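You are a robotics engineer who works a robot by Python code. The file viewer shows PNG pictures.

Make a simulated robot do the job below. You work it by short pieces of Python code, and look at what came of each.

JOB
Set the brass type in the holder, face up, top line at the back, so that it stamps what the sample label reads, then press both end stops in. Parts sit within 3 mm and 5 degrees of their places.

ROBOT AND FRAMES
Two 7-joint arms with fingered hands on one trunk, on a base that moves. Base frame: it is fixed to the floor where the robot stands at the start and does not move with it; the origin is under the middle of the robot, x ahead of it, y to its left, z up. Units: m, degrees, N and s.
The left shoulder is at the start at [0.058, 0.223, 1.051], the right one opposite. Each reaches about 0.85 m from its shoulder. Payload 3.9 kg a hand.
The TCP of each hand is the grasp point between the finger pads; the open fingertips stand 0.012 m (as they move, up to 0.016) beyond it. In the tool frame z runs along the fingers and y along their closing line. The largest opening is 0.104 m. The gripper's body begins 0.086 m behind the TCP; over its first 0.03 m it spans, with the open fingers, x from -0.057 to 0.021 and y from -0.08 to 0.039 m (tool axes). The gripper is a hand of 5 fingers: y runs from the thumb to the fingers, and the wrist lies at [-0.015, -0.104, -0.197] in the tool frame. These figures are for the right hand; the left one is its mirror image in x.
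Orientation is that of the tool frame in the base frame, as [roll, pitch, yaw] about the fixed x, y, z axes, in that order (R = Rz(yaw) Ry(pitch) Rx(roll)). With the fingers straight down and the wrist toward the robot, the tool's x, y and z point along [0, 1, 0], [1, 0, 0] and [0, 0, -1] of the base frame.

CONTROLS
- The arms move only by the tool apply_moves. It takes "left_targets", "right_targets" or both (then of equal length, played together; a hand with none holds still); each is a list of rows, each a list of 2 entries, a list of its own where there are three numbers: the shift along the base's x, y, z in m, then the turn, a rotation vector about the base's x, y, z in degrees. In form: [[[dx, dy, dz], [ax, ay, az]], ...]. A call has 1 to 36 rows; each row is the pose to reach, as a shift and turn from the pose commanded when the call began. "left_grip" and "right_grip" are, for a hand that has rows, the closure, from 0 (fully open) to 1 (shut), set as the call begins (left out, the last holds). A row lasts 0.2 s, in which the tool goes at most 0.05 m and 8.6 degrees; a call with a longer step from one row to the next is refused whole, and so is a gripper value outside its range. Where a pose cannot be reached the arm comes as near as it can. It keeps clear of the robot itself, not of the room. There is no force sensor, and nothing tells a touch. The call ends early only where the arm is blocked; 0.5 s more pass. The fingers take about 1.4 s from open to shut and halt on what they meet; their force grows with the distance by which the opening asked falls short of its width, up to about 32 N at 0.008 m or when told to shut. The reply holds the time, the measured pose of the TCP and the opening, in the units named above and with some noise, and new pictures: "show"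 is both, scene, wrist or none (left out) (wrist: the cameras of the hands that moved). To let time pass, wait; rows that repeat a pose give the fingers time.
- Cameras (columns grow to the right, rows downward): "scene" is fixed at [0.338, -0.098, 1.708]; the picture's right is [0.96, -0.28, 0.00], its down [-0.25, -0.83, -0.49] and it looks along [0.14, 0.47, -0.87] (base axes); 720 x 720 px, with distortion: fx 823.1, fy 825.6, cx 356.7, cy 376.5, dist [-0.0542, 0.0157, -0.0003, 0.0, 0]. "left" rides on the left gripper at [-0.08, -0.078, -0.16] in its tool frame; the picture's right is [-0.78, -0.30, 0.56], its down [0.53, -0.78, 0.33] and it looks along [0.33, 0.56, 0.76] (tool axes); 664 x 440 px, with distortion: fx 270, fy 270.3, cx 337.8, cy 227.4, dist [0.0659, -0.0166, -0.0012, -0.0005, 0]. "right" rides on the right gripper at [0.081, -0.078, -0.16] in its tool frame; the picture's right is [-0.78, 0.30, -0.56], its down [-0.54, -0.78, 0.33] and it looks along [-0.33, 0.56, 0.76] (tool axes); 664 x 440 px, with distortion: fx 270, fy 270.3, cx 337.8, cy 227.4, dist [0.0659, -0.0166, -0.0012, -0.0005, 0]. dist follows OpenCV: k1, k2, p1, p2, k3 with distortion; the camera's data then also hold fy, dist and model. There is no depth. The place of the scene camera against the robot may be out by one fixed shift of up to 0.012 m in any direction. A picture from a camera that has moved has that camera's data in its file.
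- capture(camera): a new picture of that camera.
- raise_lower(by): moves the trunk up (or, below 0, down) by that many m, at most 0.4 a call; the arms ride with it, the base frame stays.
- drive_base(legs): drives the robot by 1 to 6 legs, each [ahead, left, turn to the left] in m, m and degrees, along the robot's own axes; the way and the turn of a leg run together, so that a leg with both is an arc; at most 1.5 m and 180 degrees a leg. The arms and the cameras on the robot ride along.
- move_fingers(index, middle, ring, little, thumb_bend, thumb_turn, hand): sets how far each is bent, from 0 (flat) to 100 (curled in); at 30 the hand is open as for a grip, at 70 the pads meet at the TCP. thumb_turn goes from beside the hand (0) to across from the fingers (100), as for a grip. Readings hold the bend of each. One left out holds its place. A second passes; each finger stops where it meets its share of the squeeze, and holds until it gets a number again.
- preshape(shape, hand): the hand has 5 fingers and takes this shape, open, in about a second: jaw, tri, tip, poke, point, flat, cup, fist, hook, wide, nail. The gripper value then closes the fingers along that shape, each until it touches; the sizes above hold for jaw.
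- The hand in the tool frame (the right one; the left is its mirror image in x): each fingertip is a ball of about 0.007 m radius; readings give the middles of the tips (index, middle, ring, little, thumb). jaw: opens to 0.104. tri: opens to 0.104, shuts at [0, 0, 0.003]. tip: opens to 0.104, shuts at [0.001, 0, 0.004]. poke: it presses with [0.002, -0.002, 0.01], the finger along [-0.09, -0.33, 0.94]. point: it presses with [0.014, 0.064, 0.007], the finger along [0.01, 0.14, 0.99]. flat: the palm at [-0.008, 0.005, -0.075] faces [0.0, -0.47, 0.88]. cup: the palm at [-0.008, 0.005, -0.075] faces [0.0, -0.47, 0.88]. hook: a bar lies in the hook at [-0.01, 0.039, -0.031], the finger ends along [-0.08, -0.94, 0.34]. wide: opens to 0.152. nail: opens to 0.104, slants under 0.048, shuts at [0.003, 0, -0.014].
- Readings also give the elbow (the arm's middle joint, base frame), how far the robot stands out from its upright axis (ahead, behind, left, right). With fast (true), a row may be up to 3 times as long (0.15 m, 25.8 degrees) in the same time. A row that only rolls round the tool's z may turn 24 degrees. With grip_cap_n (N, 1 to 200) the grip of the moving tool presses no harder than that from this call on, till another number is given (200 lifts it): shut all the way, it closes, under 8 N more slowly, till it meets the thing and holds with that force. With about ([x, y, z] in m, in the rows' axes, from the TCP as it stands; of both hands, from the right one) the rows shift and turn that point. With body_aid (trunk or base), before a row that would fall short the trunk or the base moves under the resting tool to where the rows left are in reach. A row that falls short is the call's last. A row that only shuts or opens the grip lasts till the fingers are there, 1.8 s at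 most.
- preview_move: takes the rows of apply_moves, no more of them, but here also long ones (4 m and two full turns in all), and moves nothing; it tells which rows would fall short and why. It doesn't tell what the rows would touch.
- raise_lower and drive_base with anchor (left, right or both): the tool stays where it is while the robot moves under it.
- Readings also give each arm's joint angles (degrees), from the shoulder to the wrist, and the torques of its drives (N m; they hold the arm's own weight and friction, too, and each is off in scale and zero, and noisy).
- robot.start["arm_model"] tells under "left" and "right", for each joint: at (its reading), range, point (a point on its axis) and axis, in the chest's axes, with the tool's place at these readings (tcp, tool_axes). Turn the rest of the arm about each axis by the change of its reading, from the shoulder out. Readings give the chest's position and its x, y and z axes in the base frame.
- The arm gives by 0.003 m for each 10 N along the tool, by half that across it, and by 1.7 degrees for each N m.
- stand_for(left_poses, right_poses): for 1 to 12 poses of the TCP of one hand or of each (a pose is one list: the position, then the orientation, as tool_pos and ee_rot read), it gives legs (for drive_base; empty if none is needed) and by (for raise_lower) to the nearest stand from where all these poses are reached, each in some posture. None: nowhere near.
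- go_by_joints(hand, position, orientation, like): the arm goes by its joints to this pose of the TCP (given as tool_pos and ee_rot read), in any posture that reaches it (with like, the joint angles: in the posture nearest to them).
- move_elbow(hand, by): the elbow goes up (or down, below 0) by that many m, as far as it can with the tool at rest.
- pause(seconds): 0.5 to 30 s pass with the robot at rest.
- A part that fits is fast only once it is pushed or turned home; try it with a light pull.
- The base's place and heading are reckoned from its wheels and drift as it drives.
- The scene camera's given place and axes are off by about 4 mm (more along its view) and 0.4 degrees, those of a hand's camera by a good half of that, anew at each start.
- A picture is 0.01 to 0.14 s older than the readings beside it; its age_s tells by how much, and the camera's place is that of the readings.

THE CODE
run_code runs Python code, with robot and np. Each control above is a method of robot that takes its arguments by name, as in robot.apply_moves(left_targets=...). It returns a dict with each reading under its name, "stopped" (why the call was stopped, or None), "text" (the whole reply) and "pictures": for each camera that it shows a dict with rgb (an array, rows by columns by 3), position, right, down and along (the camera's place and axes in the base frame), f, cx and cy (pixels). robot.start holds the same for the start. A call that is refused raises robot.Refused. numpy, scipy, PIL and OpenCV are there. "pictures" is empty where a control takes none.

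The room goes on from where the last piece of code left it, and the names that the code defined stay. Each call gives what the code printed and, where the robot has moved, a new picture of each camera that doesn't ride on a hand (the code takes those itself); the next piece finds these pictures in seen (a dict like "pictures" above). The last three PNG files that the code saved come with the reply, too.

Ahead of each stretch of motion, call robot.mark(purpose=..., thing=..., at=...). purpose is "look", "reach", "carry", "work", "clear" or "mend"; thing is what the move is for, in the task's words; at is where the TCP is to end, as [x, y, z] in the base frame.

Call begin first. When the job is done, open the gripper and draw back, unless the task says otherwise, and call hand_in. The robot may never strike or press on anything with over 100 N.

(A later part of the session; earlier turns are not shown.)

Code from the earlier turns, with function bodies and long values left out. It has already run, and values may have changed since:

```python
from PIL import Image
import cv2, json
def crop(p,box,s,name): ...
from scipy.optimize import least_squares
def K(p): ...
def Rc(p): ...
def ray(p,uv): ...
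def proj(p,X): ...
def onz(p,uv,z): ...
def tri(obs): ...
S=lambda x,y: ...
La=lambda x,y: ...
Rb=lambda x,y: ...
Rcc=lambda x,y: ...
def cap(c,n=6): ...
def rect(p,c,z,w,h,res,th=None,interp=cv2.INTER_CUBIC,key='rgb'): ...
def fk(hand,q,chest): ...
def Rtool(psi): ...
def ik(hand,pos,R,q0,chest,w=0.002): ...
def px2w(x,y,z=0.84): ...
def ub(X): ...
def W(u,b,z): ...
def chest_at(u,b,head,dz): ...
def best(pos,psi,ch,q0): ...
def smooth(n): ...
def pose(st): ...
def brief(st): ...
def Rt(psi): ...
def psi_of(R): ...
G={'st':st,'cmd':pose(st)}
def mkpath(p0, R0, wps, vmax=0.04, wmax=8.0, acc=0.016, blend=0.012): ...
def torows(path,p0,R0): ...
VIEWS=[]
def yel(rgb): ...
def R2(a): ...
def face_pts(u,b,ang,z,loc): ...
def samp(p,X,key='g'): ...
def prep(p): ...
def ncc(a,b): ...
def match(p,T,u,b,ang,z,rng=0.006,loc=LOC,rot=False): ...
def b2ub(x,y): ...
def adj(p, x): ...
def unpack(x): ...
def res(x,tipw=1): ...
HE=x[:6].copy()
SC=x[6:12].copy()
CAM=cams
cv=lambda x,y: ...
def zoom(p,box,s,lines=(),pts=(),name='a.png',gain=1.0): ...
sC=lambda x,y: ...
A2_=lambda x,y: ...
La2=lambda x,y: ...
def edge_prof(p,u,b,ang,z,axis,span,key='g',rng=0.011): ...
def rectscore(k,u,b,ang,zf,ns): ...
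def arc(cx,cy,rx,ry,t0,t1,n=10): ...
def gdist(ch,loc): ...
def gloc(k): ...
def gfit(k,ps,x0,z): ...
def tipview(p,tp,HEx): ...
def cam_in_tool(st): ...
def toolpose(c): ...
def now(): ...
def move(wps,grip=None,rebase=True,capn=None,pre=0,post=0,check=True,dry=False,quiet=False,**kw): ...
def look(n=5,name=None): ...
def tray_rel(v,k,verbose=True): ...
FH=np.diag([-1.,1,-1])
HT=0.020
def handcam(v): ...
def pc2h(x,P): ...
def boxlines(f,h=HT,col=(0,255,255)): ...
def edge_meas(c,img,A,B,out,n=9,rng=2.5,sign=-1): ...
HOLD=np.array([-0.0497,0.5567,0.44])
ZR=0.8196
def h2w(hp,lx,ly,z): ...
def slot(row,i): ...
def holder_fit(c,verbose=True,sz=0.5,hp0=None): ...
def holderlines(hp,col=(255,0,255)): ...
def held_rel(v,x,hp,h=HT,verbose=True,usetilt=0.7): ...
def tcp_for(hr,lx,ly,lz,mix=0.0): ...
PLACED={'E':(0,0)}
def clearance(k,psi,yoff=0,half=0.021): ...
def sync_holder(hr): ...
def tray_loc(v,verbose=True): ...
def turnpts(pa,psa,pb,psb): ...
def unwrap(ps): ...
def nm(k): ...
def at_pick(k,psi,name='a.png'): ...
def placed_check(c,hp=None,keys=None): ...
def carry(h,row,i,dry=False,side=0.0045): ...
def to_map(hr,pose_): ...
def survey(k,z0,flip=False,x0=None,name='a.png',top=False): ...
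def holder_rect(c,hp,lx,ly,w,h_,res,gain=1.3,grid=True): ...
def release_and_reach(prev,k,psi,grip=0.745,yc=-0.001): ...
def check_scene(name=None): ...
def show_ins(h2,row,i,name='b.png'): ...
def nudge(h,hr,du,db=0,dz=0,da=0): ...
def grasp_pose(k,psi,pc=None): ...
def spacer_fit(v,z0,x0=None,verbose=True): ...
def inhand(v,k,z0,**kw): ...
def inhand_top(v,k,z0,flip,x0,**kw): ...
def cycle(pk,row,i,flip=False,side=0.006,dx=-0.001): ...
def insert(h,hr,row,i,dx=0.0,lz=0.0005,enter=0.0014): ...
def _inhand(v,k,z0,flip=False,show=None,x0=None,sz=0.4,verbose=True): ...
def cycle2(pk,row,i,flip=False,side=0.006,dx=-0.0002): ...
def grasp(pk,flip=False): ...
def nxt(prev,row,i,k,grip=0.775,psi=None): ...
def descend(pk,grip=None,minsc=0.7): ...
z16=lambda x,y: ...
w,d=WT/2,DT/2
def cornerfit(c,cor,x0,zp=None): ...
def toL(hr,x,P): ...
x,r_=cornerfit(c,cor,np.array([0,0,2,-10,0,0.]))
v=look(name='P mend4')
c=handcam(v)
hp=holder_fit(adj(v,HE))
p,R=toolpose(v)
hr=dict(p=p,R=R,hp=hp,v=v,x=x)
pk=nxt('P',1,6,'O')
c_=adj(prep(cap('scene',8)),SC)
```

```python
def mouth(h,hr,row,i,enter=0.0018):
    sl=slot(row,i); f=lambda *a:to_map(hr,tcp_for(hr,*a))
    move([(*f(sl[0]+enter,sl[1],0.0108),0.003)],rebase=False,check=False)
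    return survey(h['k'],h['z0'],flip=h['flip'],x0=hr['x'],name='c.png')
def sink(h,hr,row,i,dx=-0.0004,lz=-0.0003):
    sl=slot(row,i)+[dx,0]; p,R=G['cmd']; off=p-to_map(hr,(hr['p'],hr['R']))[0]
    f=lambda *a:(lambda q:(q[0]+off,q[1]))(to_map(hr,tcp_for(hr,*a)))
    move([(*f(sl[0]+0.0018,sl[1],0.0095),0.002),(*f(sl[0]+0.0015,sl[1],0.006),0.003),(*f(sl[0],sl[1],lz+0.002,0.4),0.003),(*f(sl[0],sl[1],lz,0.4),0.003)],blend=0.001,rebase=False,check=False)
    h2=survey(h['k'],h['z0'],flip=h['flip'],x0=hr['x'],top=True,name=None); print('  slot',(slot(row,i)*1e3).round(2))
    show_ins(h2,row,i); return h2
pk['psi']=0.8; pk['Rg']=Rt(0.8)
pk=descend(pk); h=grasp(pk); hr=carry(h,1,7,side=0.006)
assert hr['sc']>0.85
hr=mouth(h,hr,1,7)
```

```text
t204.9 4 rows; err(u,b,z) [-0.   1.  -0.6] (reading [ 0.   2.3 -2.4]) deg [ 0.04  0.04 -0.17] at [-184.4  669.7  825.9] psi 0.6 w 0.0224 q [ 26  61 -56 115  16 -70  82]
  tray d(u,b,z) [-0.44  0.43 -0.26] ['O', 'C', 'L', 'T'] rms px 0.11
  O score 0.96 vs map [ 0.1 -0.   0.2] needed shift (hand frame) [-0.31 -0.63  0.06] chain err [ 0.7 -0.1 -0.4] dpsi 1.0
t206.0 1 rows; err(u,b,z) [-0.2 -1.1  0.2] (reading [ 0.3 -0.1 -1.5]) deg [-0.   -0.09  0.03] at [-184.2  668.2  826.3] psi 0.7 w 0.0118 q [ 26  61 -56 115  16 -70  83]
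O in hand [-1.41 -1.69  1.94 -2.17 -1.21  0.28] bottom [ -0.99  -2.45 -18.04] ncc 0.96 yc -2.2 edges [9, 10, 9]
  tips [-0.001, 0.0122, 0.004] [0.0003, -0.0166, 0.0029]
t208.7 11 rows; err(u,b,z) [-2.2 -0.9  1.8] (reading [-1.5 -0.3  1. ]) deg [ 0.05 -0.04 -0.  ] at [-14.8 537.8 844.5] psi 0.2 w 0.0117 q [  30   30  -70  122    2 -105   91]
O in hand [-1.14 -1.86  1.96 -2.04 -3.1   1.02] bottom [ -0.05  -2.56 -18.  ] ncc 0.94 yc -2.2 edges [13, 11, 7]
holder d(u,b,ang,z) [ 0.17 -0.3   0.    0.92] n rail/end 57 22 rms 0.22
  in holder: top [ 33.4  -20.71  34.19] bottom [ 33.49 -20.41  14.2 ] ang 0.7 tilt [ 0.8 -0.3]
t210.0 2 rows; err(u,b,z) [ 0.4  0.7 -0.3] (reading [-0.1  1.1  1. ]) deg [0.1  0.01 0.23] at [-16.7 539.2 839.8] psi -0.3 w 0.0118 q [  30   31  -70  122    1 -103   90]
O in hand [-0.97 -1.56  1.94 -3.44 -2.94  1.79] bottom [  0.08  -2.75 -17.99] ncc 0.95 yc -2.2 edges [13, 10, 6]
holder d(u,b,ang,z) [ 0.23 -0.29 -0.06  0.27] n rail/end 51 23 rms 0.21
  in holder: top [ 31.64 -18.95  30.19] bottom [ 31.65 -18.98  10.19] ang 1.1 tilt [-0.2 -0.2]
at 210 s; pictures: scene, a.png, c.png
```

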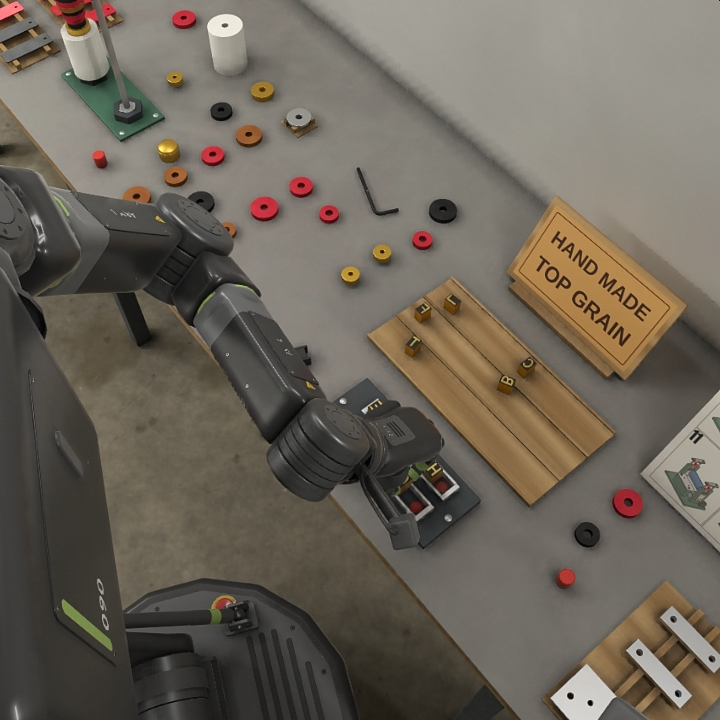

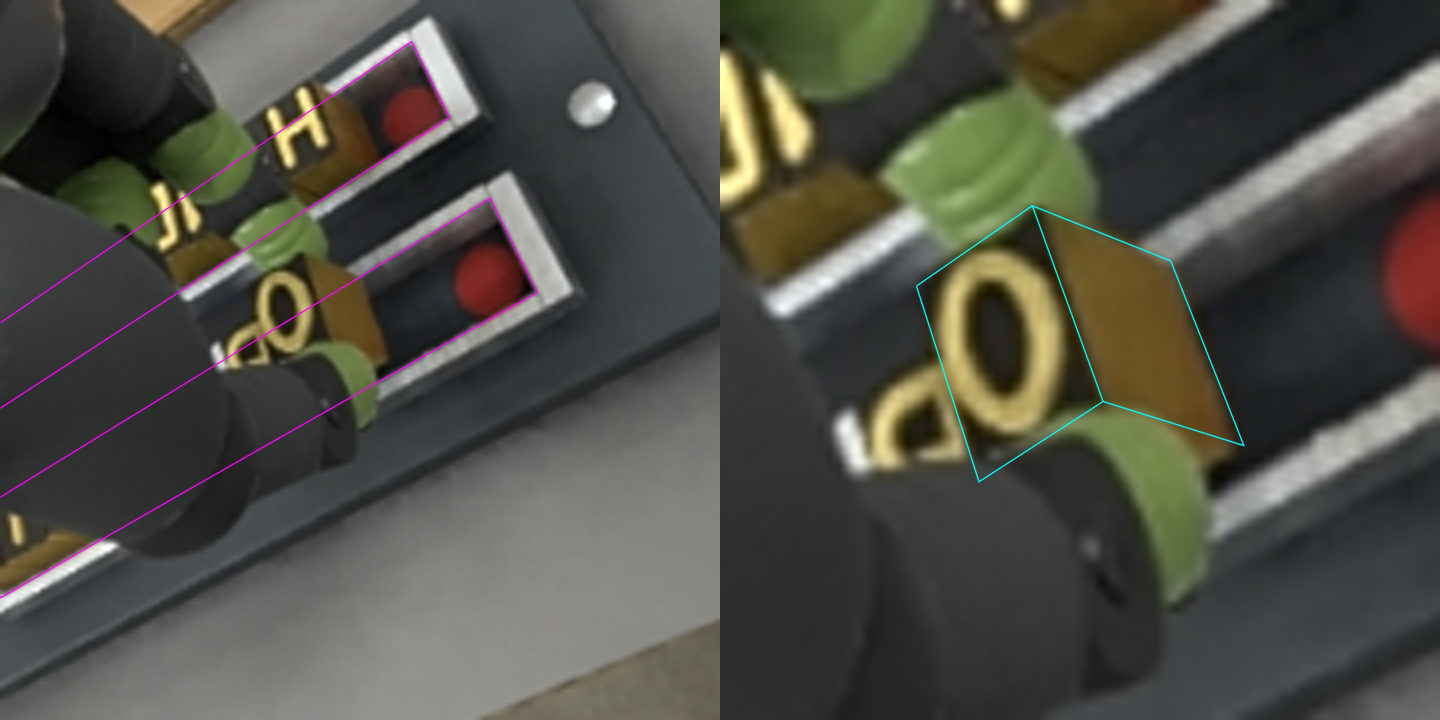

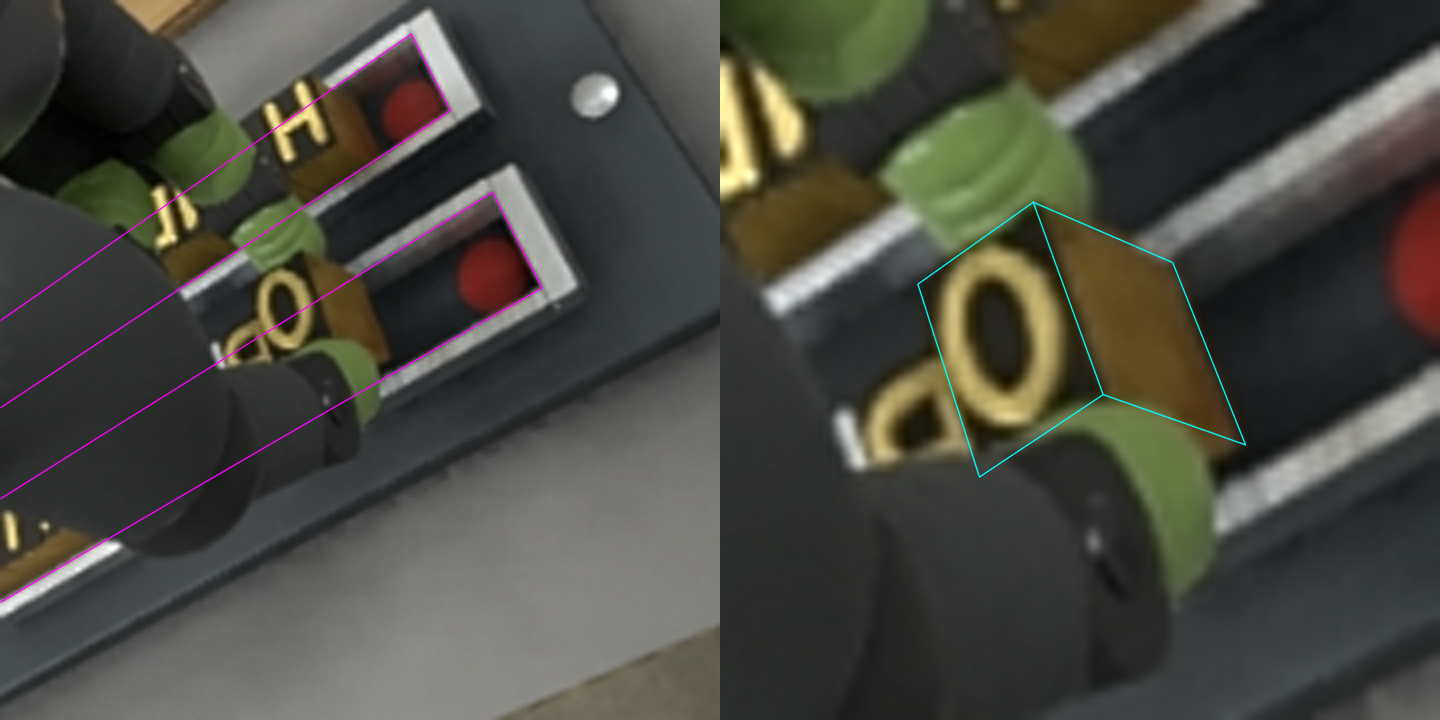

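```python
def sink(h,hr,row,i,dx=-0.0005,lz=-0.0003):
    sl=slot(row,i)+[dx,0]; p,R=G['cmd']; off=(p-to_map(hr,(hr['p'],hr['R']))[0])*0.6
    f=lambda *a:(lambda q:(q[0]+off,q[1]))(to_map(hr,tcp_for(hr,*a)))
    move([(*f(sl[0]+0.0018,sl[1],0.0095),0.002),(*f(sl[0]+0.0015,sl[1],0.006),0.003),(*f(sl[0],sl[1],lz+0.002,0.4),0.003),(*f(sl[0],sl[1],lz,0.4),0.003)],blend=0.001,rebase=False,check=False)
    h2=survey(h['k'],h['z0'],flip=h['flip'],x0=hr['x'],top=True,name=None); print('  slot',(slot(row,i)*1e3).round(2))
    show_ins(h2,row,i); return h2
hr['ang']*=0.3
hr=sink(h,hr,1,7)
```

```text
t211.2 4 rows; err(u,b,z) [1.2 1.9 0.2] (reading [0.7 1.1 1.7]) deg [-0.05  0.03  0.27] at [-18.4 539.7 829.6] psi -0.3 w 0.0117 q [  29   31  -70  120    1 -102   91]
O top in hand [-0.96 -1.74  1.96  0.    0.   -2.23] ncc 0.94 yc -1.5
holder d(u,b,ang,z) [ 0.73  0.04 -0.02  0.13] n rail/end 45 23 rms 0.26
  in holder: top [ 29.43 -18.98  20.14] bottom [ 29.4  -18.97   0.14] ang -3.0 tilt [0. 0.]
  slot [ 29.55 -20.  ]
at 211 s; pictures: scene, b.png
```

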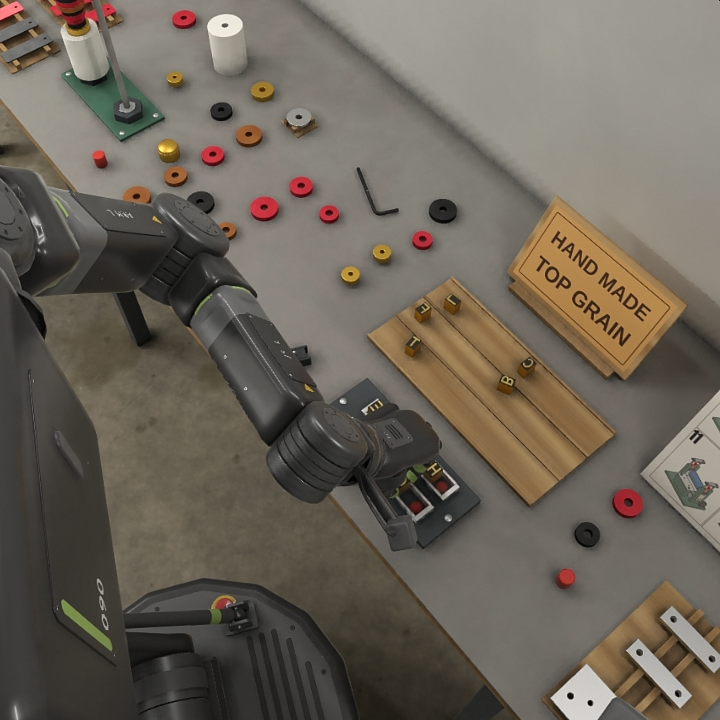

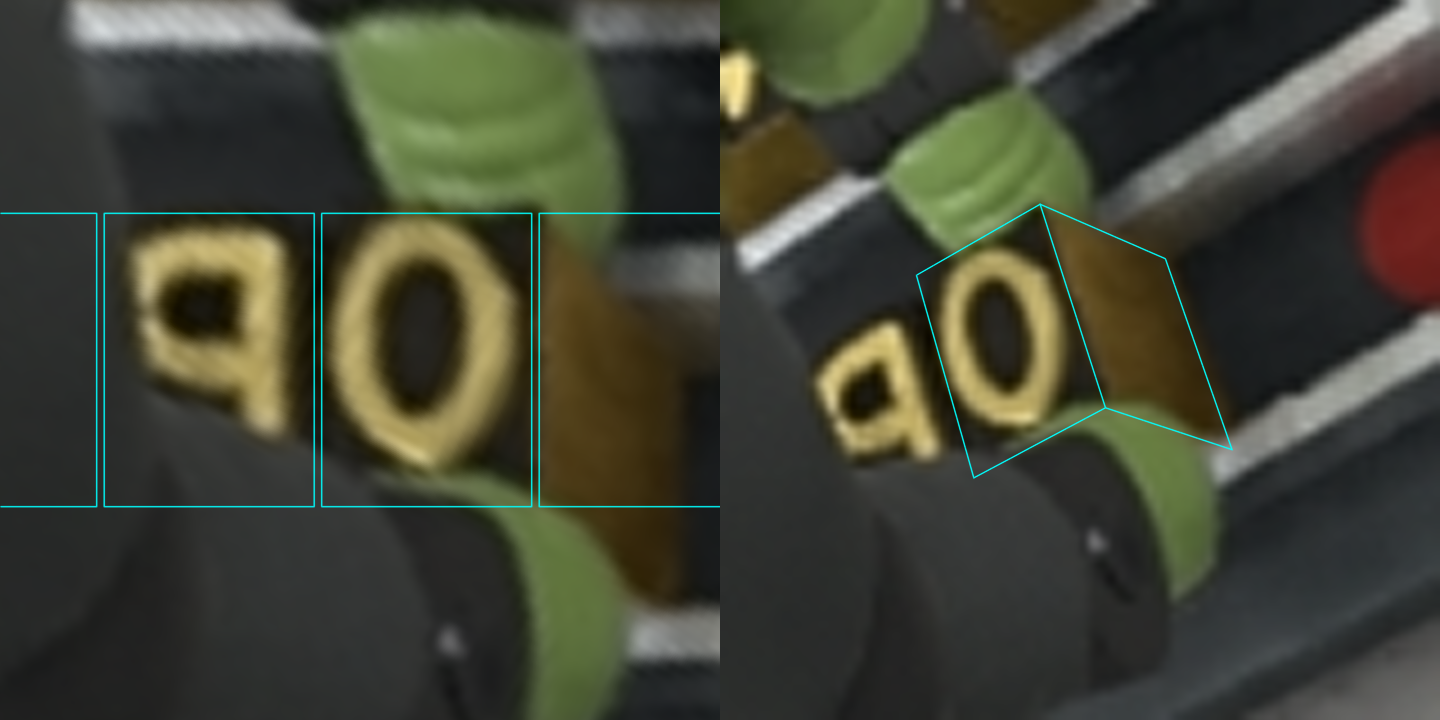

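```python
pk=nxt('O',1,7,'T')
pk=descend(pk); h=grasp(pk); hr=carry(h,1,8,side=0.006)
assert hr['sc']>0.85
hr=mouth(h,hr,1,8)
```

```text
scene: hidden or changed []
t212.7 1 rows; err(u,b,z) [ 0.8  1.7 -0.1] (reading [0.3 1.1 1.4]) deg [-0.01 -0.04  0.31] at [-18.9 539.6 829.3] psi -0.3 w 0.0219 q [  29   31  -70  120    0 -102   91]
clearance {'idx': (np.float64(15.1), 'F'), 'thb': (np.float64(54.2), 'F')}
t215.0 9 rows; err(u,b,z) [-2.9  0.8  0.4] (reading [-1.1  1.1  0.4]) deg [-0.25  0.41 -0.03] at [-156.2  674.   848.4] psi 13.9 w 0.0232 q [ 30  52 -55 114  16 -88  90]
  tray d(u,b,z) [-1.25  0.47  0.08] ['C', 'L', 'T'] rms px 0.14
  T score 0.9 vs map [-0.2  0.1 -0.9] needed shift (hand frame) [  1.36  -0.38 -22.08] chain err [-0.3  1.7  0.3] dpsi -0.9
scene: hidden or changed ['F?', 'T[ 0.  -0.   3.7]']
{'E': [(-0.2), (0.6), (-1.3), (0.8)], 'D2': [(-0.3), (0.5), (-1.5), (0.9)], 'A3': [(-0.4), (0.1), (-1.4), (1.0)], 'M': [(-0.2), (0.5), (-0.6), (1.0)], 'S1': [(-0.3), (0.2), (0.2), (0.9)], 'D1': [(-0.2), (0.6), (-0.5), (0.9)], 'N2': [(-0.3), (0.1), (-1.6), (0.9)], 'A2': [(-0.3), (0.4), (-0.1), (1.0)], 'H': [(-0.1), (-0.0), (-0.8), (0.9)], 'N1': [(-0.6), (0.1), (-1.0), (0.9)], 'I': [(-0.4), (-0.0), (1.2), (1.0)], 'A1': [(-0.5), (0.4), (0.2), (1.0)], 'R': [(-0.8), (0.0), (-0.6), (0.9)], 'G': [(-0.8), (0.1), (0.4), (0.9)], 'S2': [(-0.8), (0.8), (0.3), (0.9)], 'P': [(-0.9), (0.2), (0.2), (0.9)], 'O': [(-0.1), (0.6), (-1.4), (1.0)]}
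t216.3 4 rows; err(u,b,z) [ 1.9 -0.2 -1. ] (reading [ 2.6 -0.1 -0.3]) deg [ 0.19 -0.15 -0.11] at [-151.6  673.1  825.5] psi 13.9 w 0.0232 q [ 28  50 -56 111  13 -86  91]
  tray d(u,b,z) [-0.08 -0.03 -0.3 ] ['C', 'L', 'T'] rms px 0.13
  T score 0.96 vs map [-0.2  0.1 -0.4] needed shift (hand frame) [-1.81  0.69  0.35] chain err [ 0.6 -1.9 -0.7] dpsi -0.3
t216.8 1 rows; err(u,b,z) [1.4 1.1 1.2] (reading [0.2 0.9 1. ]) deg [ 0.1  -0.2   0.08] at [-152.   674.4  827.4] psi 14.0 w 0.0232 q [ 28  50 -56 112  13 -85  91]
t217.7 1 rows; err(u,b,z) [1.7 1.  1.1] (reading [0.4 1.  0.9]) deg [ 0.09 -0.2   0.06] at [-151.8  674.4  827.3] psi 14.0 w 0.0143 q [ 28  50 -56 112  13 -85  91]
T in hand [-1.38  0.1   1.86 -2.31 -2.42  0.08] bottom [ -0.54  -0.71 -18.1 ] ncc 0.95 yc -0.1 edges [12, 12, 15]
  tips [-0.0007, 0.0135, 0.003] [-0.0007, -0.0138, 0.0036]
t220.4 11 rows; err(u,b,z) [0.4 0.5 0.8] (reading [0.3 0.6 1.5]) deg [ 0.09 -0.01  0.17] at [  0.9 537.5 843.5] psi 0.5 w 0.0126 q [  32   28  -71  120    2 -106   91]
T in hand [-1.27 -0.24  1.89 -2.01 -3.93  0.6 ] bottom [  0.1   -0.93 -18.05] ncc 0.95 yc -0.1 edges [16, 11, 10]
holder d(u,b,ang,z) [ 1.55  0.2  -0.11  0.23] n rail/end 50 22 rms 0.29
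  in holder: top [ 47.63 -19.93  33.88] bottom [ 47.9  -19.62  13.88] ang 0.8 tilt [ 0.8 -0.9]
t221.1 2 rows; err(u,b,z) [1.5 1.  1.4] (reading [ 2.3 -0.5  0.3]) deg [ 0.04 -0.13 -0.05] at [ -2.6 537.9 841.6] psi -0.2 w 0.0126 q [  31   28  -71  120    2 -104   91]
T in hand [-1.28 -0.19  1.88 -2.62 -4.09  0.61] bottom [  0.15  -1.1  -18.04] ncc 0.95 yc -0.1 edges [16, 11, 10]
holder d(u,b,ang,z) [ 0.72 -0.   -0.09  1.88] n rail/end 48 23 rms 0.22
  in holder: top [ 44.98 -19.23  30.28] bottom [ 45.29 -19.03  10.28] ang 0.1 tilt [ 0.4 -1. ]
at 221 s; pictures: scene, a.png, c.png
```

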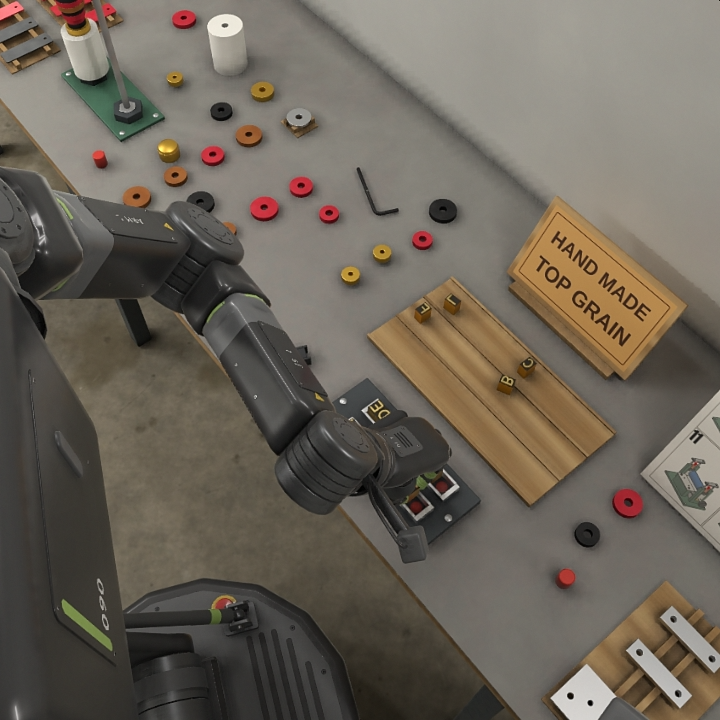

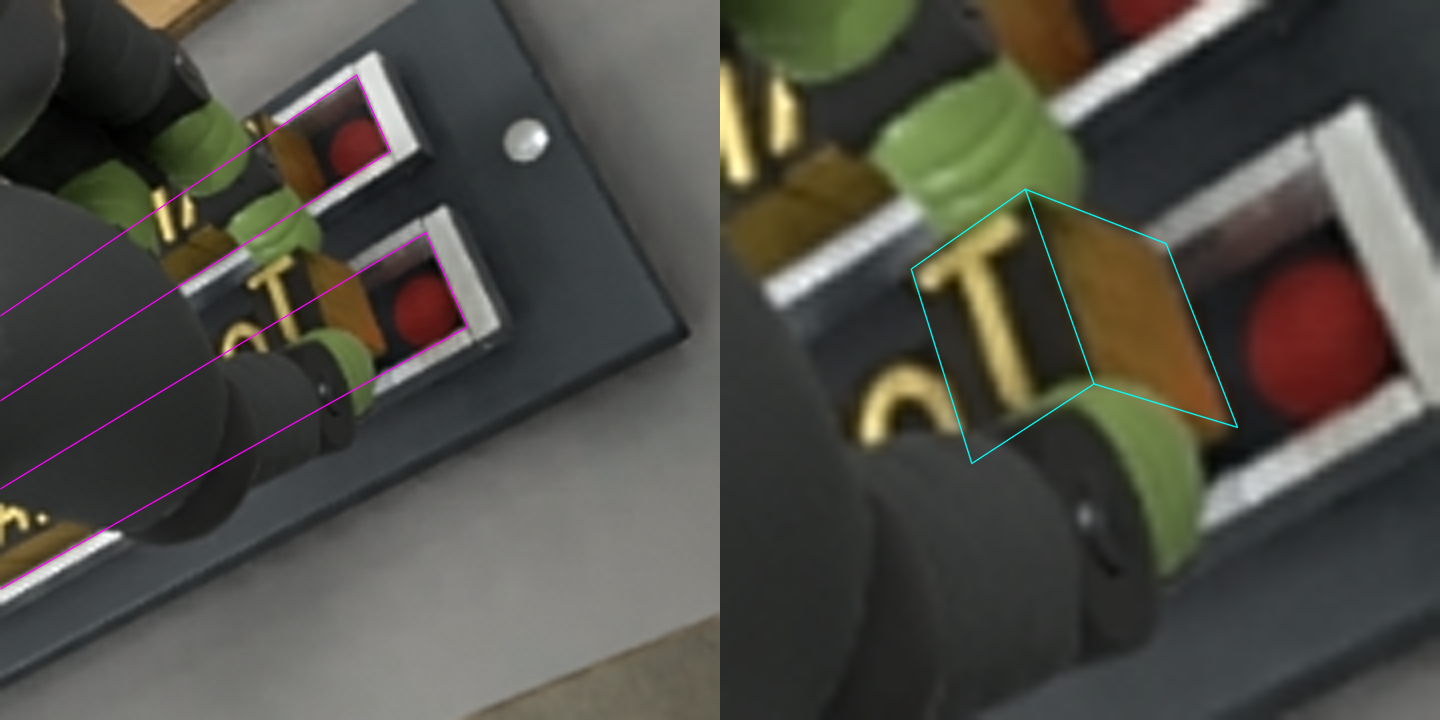

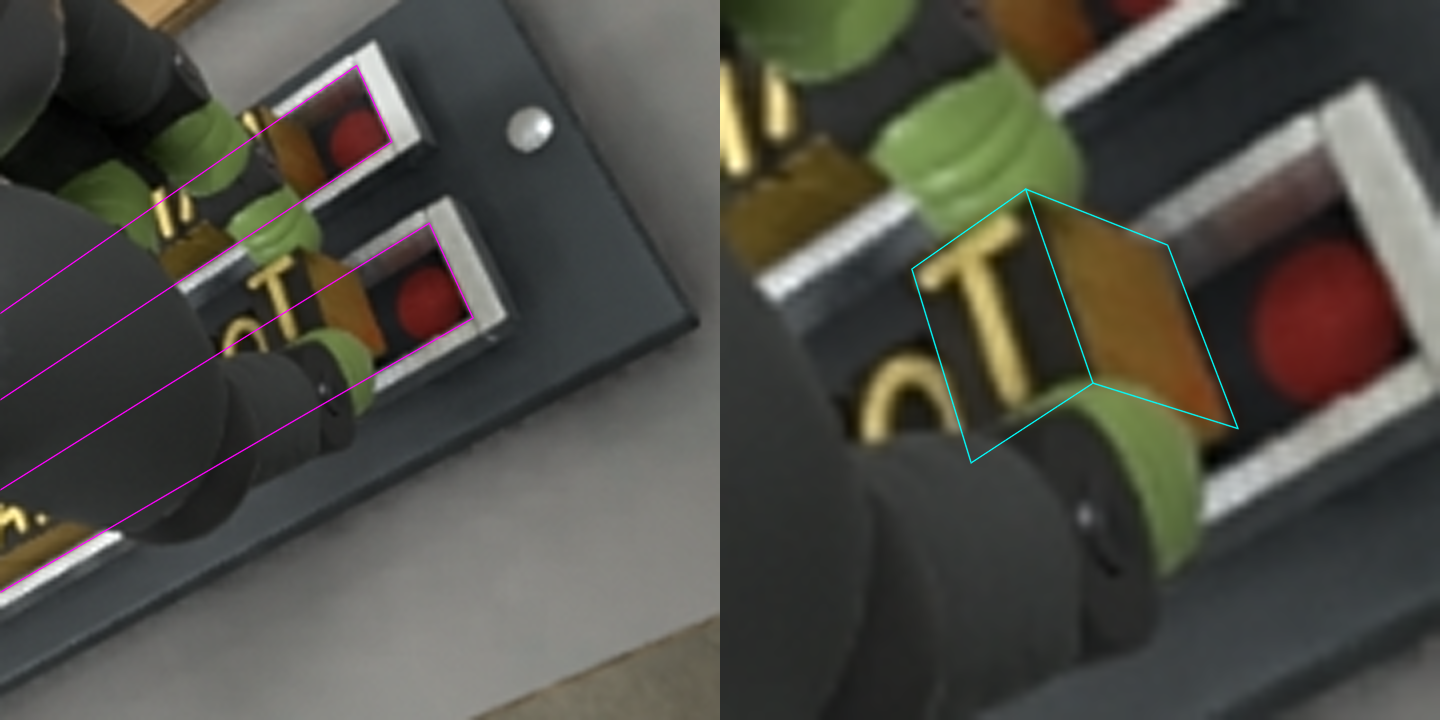

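```python
hr=sink(h,hr,1,8,dx=-0.0007)
```

```text
t222.4 5 rows; err(u,b,z) [2.4 2.  0.7] (reading [3.1 2.  0.3]) deg [-0.01  0.1   0.06] at [ -4.7 538.4 830.1] psi -0.1 w 0.0125 q [  30   29  -71  119    1 -103   92]
T top in hand [-1.53 -0.58  1.9   0.    0.    0.79] ncc 0.96 yc -0.1
holder d(u,b,ang,z) [ 0.8   0.96 -0.01  0.07] n rail/end 46 21 rms 0.13
  in holder: top [ 42.52 -20.11  20.61] bottom [ 42.49 -20.09   0.61] ang 0.2 tilt [0. 0.]
  slot [ 42.6 -20. ]
at 222 s; pictures: scene, b.png
```

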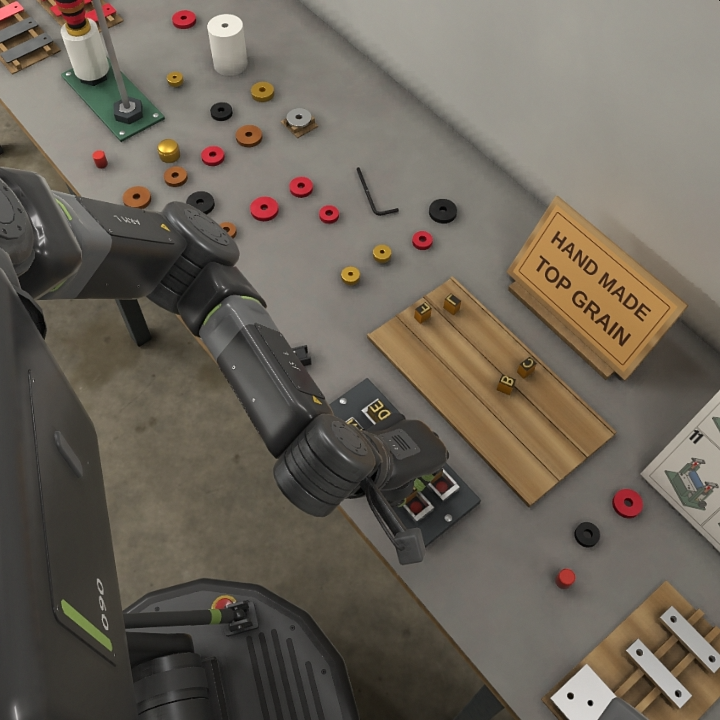

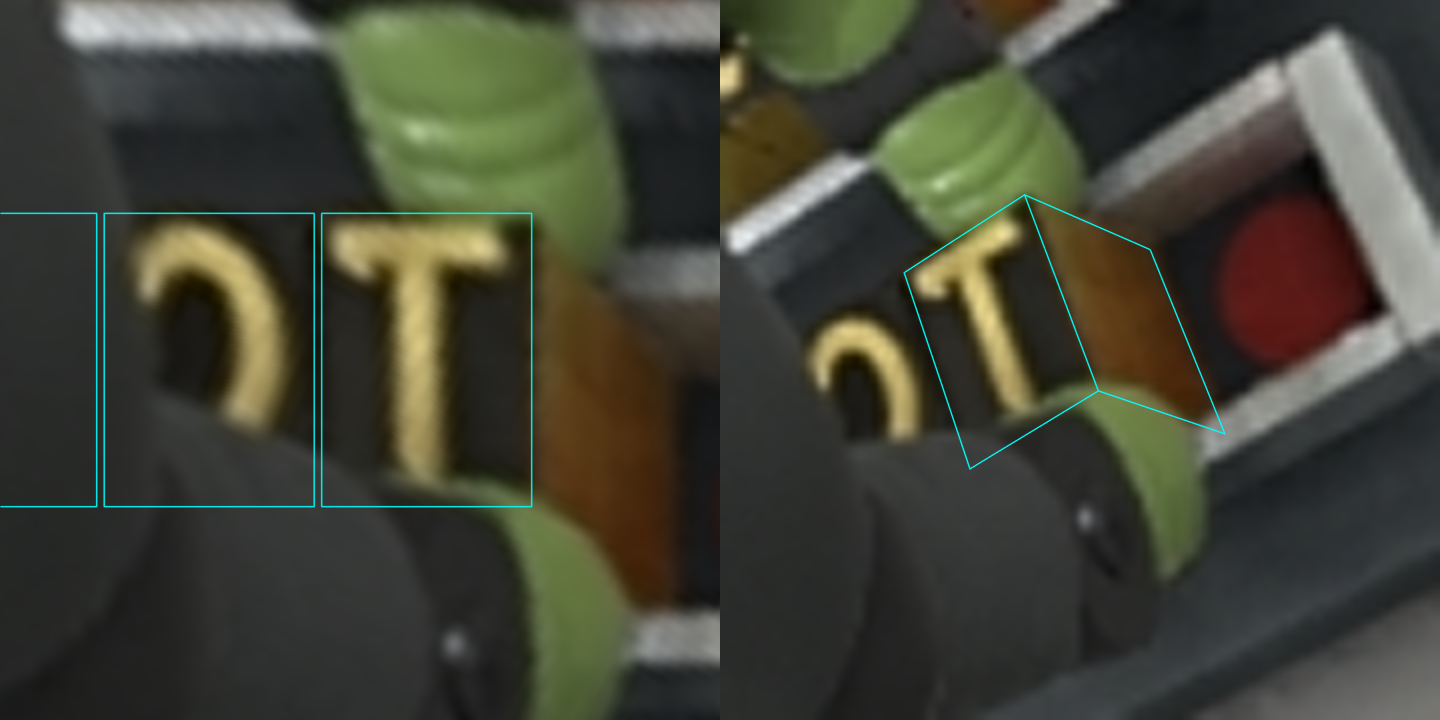

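```python
s4=adj(prep(cap('scene',10)),SC)
X0=onz(s4,(566.7,576),0.824); X1=onz(CAM['s'],(98.2,154.3),0.824); print(ub(X0),ub(X1))
tiles=[];cand=[]
for i,v_ in enumerate(VIEWS):
    if 'rgbf' not in v_: continue
    c_=adj(v_,HE)
    for j,X in enumerate((X0,X1)):
        uv=proj(c_,X); dd=(X-c_['position'])@Rc(c_)[2]
        if dd>0.05 and 25<uv[0]<639 and 25<uv[1]<415:
            px=v_['rgbf'][int(uv[1]),int(uv[0])]
            if px[0]>1.7*px[1]: cand.append((i,j,v_['name'],uv.round(),round(dd,2)))
for c_ in cand: print(c_)
sel=sorted(cand,key=lambda c:c[4])[:8]
for i,j,n,uv,dd in sel:
    uv=uv.astype(int); tiles.append(zoom(VIEWS[i],(uv[0]-24,uv[1]-22,uv[0]+24,uv[1]+26),7,name=None))
tiles+=[np.zeros((336,336,3),np.uint8)]*(8-len(tiles))
Image.fromarray(np.vstack([np.hstack(tiles[:4]),np.hstack(tiles[4:])])).save('a.png')
```

```text
[0.1771 0.6109] [-0.689   0.5223]
(43, 0, 'N2', array([631.,  52.]), np.float64(0.16))
(49, 0, 'A2', array([606.,  74.]), np.float64(0.16))
(50, 0, 'A2', array([620.,  45.]), np.float64(0.15))
(54, 0, 'H', array([579.,  91.]), np.float64(0.17))
(55, 0, 'H', array([594.,  67.]), np.float64(0.15))
(68, 0, 'A1 held', array([284.,  51.]), np.float64(0.37))
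(71, 0, 'R open', array([349.,  92.]), np.float64(0.3))
(72, 0, 'R open', array([337.,  77.]), np.float64(0.28))
(73, 0, 'R held', array([337.,  77.]), np.float64(0.28))
(82, 0, 'S2 open', array([588., 247.]), np.float64(0.14))
(83, 0, 'S2 open', array([595., 234.]), np.float64(0.13))
(84, 0, 'S2 held', array([591., 233.]), np.float64(0.13))
(90, 0, 'P', array([585.,  26.]), np.float64(0.18))
(99, 0, 'O', array([558.,  44.]), np.float64(0.18))
(100, 0, 'O', array([561.,  36.]), np.float64(0.18))
(105, 0, 'T', array([534.,  62.]), np.float64(0.19))
(106, 0, 'T', array([537.,  55.]), np.float64(0.19))
(107, 0, 'T', array([541.,  38.]), np.float64(0.18))
at 222 s; pictures: a.png
```

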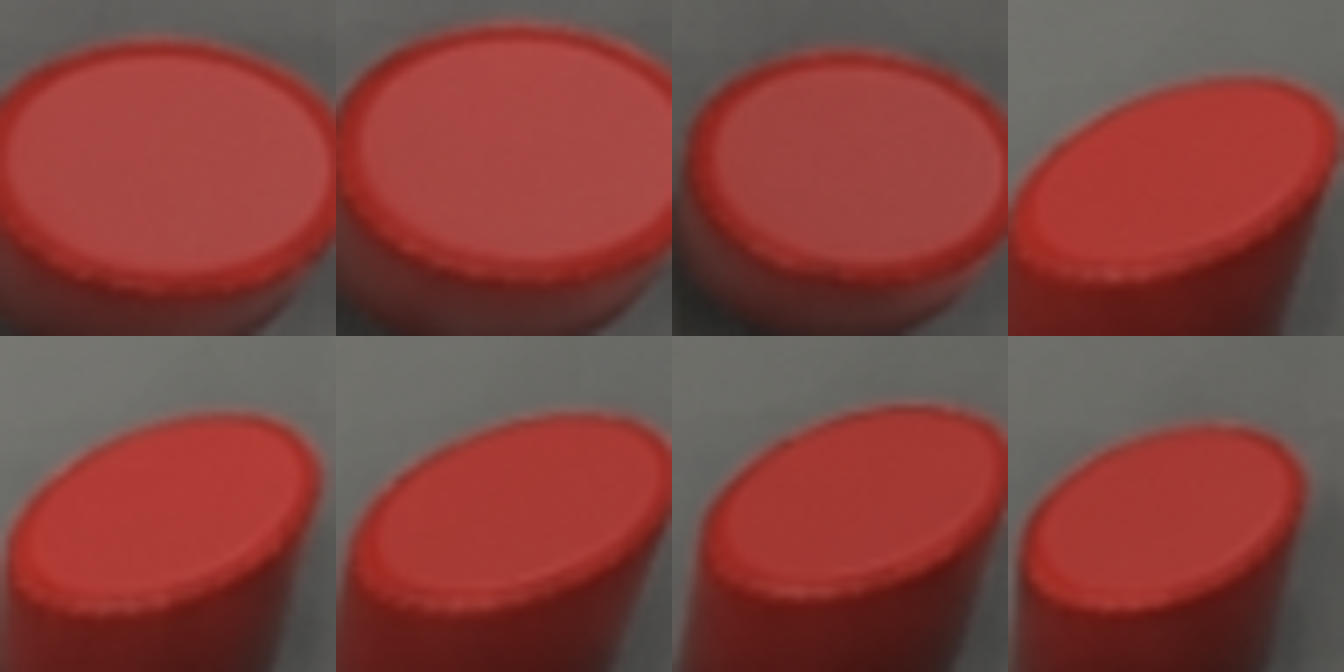

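```python
from scipy.spatial import ConvexHull
def redmap(c):
    a=c['rgbf']; return (a[...,0]-(a[...,1]+a[...,2])/2)/(a[...,0]+12)
def red_contour(c,X,half=50,lev=0.33):
    uv=proj(c,X).astype(int); x0,y0=max(uv[0]-half,0),max(uv[1]-half,0); m=redmap(c)[y0:uv[1]+half,x0:uv[0]+half]
    M=cv2.resize(m,None,fx=6,fy=6,interpolation=cv2.INTER_LINEAR)
    cs,_=cv2.findContours((M>lev).astype(np.uint8),cv2.RETR_EXTERNAL,cv2.CHAIN_APPROX_NONE)
    ctr=(proj(c,X)-[x0,y0])*6; C=max(cs,key=lambda q:cv2.pointPolygonTest(q,(float(ctr[0]),float(ctr[1])),True))[::4,0]
    ok=(C>2).all(1)&(C[:,0]<M.shape[1]-3)&(C[:,1]<M.shape[0]-3)
    return (C[ok]+.5)/6-.5+[x0,y0]
TT=np.linspace(0,2*np.pi,48,endpoint=False); CIR=np.c_[np.cos(TT),np.sin(TT)]
def cyl_pts(r,h,ch=0.0007,chb=0.0007):
    return np.vstack([np.c_[CIR*rr,np.full(48,z)] for rr,z in ((r-ch,0),(r,-ch),(r,-h+chb),(r-chb,-h))])
def sil_dist(c,P,C):
    H=ConvexHull(proj(c,P)); return (C@H.equations[:,:2].T+H.equations[:,2]).max(1)
def corrected(v_,kind):
    c=adj(v_,HE)
    if kind=='holder':
        hp=holder_fit(c,verbose=False); c['position']=c['position']-W(hp[0]-HOLD[0],hp[1]-HOLD[1],hp[3]-ZR)
    return c
use=[corrected(VIEWS[i],'holder') for i in (49,54,55,99,100,105,107)]+[adj(VIEWS[i],HE) for i in (72,83)]+[s4]
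CS=[red_contour(c,X0) for c in use]
def f(y):
    P=W(y[0]/1e3,y[1]/1e3,y[2]/1e3)+cyl_pts(y[4]/1e3,y[3]/1e3); r=[]
    for j,(c,C) in enumerate(zip(use,CS)):
        s_=y[5+3*j:8+3*j]; r+=list(sil_dist(c,P+s_/1e3,C)/np.sqrt(len(C))*12)+list(s_/(0.4 if j<7 or j==9 else 1.0))
    return np.array(r)
o=least_squares(f,np.r_[ub(X0)*1e3,824,21,8.8,np.zeros(30)],loss='soft_l1'); print(o.x[:5].round(2),o.x[5:].reshape(-1,3).round(1),o.cost)
ST0=o.x[:5].copy(); RS=ST0[4]/1e3; HS=ST0[3]/1e3; ZST=ST0[2]/1e3
C1=red_contour(CAM['s'],X1,20); o1=least_squares(lambda y:sil_dist(CAM['s'],W(y[0]/1e3,y[1]/1e3,ZST)+cyl_pts(y[3]/1e3,y[2]/1e3),C1),np.r_[ub(X1)*1e3,21,8.8],loss='soft_l1'); print(o1.x); ST1=o1.x
C0=red_contour(s4,X0,20); print(least_squares(lambda y:sil_dist(s4,W(y[0]/1e3,y[1]/1e3,ZST)+cyl_pts(y[3]/1e3,y[2]/1e3),C0),np.r_[ub(X0)*1e3,21,8.8],loss='soft_l1').x)
tiles=[]
for j in (1,5,7,8):
    c=use[j]; P=W(*(ST0[:3]/1e3))+cyl_pts(RS,HS)+o.x[5+3*j:8+3*j]/1e3; uv=proj(c,P).mean(0).astype(int); uv=np.clip(uv,36,[628,404])
    tiles.append(zoom(c,(uv[0]-36,uv[1]-36,uv[0]+36,uv[1]+36),5,lines=[(P[48*i:48*i+48],(0,255,255)) for i in (1,3)],name=None,gain=1.5))
Image.fromarray(np.hstack(tiles)).save('a.png')
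```

```text
[176.82 611.06 823.45  20.76   8.63] [[ 0.  -0.1  0.1]
 [-0.1 -0.  -0.1]
 [ 0.   0.3 -0.1]
 [ 0.  -0.1  0.1]
 [-0.2  0.1 -0.2]
 [-0.1 -0.1 -0.3]
 [-0.  -0.1  0. ]
 [-0.9 -0.3  0.3]
 [-0.1  0.2  1.2]
 [ 1.   0.3  0.2]] 137.21615453320786
[-691.2141  522.4842   20.5328    8.6852]
[177.0797 611.5008  16.4895   9.136 ]
at 222 s; pictures: a.png
```

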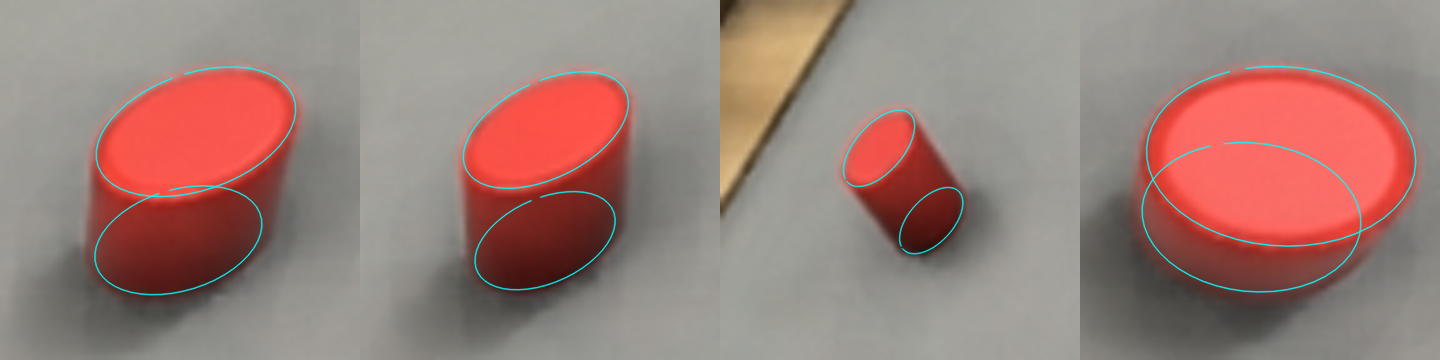

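```python
RS=0.0088; HS=0.0205
def release_and_go(prevname,thing,tg,psi,grip,yc,zt=0.860,hover=0.022):
    p,R=G['cmd']; up=p+R[:,1]*yc*0.8
    robot.mark(purpose='clear',thing=prevname,at=[up[0],up[1],zt])
    move([],grip=grip,pre=1,rebase=False,check=False)
    robot.mark(purpose='reach',thing=thing,at=list(tg))
    a=np.array([up[0],up[1],zt]); b_=np.array([tg[0],tg[1],zt])
    move([(up+[0,0,0.003],R,0.006),(a,R,0.02)]+turnpts(a,unwrap(psi_of(R)),b_,psi)+[(tg+[0,0,hover],Rt(psi),0.015)],rebase=False,blend=0.008)
def fingermask(c,C):
    a=c['rgbf']; g=((a[...,1]>a[...,0]*1.05)&(a[...,1]>a[...,2]*1.3)).astype(np.uint8); g=cv2.dilate(g,np.ones((7,7),np.uint8))
    return g[np.round(C[:,1]).astype(int),np.round(C[:,0]).astype(int)]==0
def stop_world(v,X,name='a.png'):
    c=adj(v,HE); C=red_contour(c,X-[0,0,0.002],40); C=C[fingermask(c,C)]
    o=least_squares(lambda y:np.r_[sil_dist(c,W(y[0]/1e3,y[1]/1e3,ZST+y[2]/1e3)+cyl_pts(RS,HS),C)/0.5,y[2]/0.15],np.r_[ub(X)*1e3,0],loss='cauchy')
    Xs=W(o.x[0]/1e3,o.x[1]/1e3,ZST); P=Xs+cyl_pts(RS,HS); p,R=toolpose(v); e=FH@R.T@(Xs-p)
    print('stop at',o.x.round(1),'top in hand frame',(e*1e3).round(2),'inl',round((abs(o.fun)<2).mean(),2))
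    zoom(c,(300,230,410,340),8,lines=[(P[48*i:48*i+48],(0,255,255)) for i in (1,3)],name=name,gain=1.3)
    return Xs,p,R
PLACED['T']=(1,8); XS0=W(*(ST0[:3]/1e3)); PS0=-20
release_and_go('brass type T','near end stop',XS0-[0,0,0.002],PS0,0.765,-0.0005,hover=0.024)
v=look(name='stop0 hover'); Xs,p,R=stop_world(v,XS0)
c_=adj(prep(cap('scene',8)),SC); print({a:list(b.round(1)) for a,b in placed_check(c_).items()}.__repr__().replace('np.float64',''))
Image.fromarray(holder_rect(c_,np.r_[HOLD,ZR],0,0,0.165,0.08,0.00012,grid=False)).save('b.png')
```

```text
t223.9 1 rows; err(u,b,z) [ 1.8  1.5 -0.2] (reading [ 2.3  1.4 -1.7]) deg [0.01 0.14 0.1 ] at [ -5.2 537.9 829.2] psi -0.1 w 0.0231 q [  30   29  -71  118    0 -102   92]
t226.4 10 rows; err(u,b,z) [ 4.1 -0.8  1. ] (reading [3.9 0.3 2.1]) deg [ 0.07 -0.14  0.17] at [181.  610.3 846.4] psi -19.8 w 0.0233 q [ 47   7 -70  84  11 -83  71]
stop at [176.7 614.4  -6.4] top in hand frame [ -5.37   2.41 -22.99] inl 0.99
{'E': [(7.1), (-7.5), (4.2), (0.4)], 'D2': [(3.7), (-0.3), (45.8), (0.4)], 'A3': [(-1.7), (-8.0), (8.5), (0.3)], 'M': [(7.4), (-12.1), (-2.2), (0.3)], 'S1': [(6.1), (-3.9), (-5.0), (0.4)], 'D1': [(2.5), (-5.5), (-5.6), (0.3)], 'N2': [(2.8), (8.0), (16.1), (0.3)], 'A2': [(1.4), (-8.2), (25.9), (0.5)], 'H': [(-1.0), (-1.6), (25.6), (0.3)], 'N1': [(-0.6), (0.3), (-1.4), (0.9)], 'I': [(-0.5), (0.4), (1.2), (1.0)], 'A1': [(-0.6), (0.6), (0.4), (1.0)], 'R': [(-0.8), (0.1), (-0.1), (0.9)], 'G': [(-0.8), (0.1), (1.2), (0.9)], 'S2': [(-0.8), (1.2), (0.7), (0.9)], 'P': [(-0.9), (0.2), (0.1), (0.9)], 'O': [(-0.8), (0.6), (-0.0), (0.9)], 'T': [(-0.4), (0.4), (0.5), (0.9)]}
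at 226 s; pictures: scene, a.png, b.png
```

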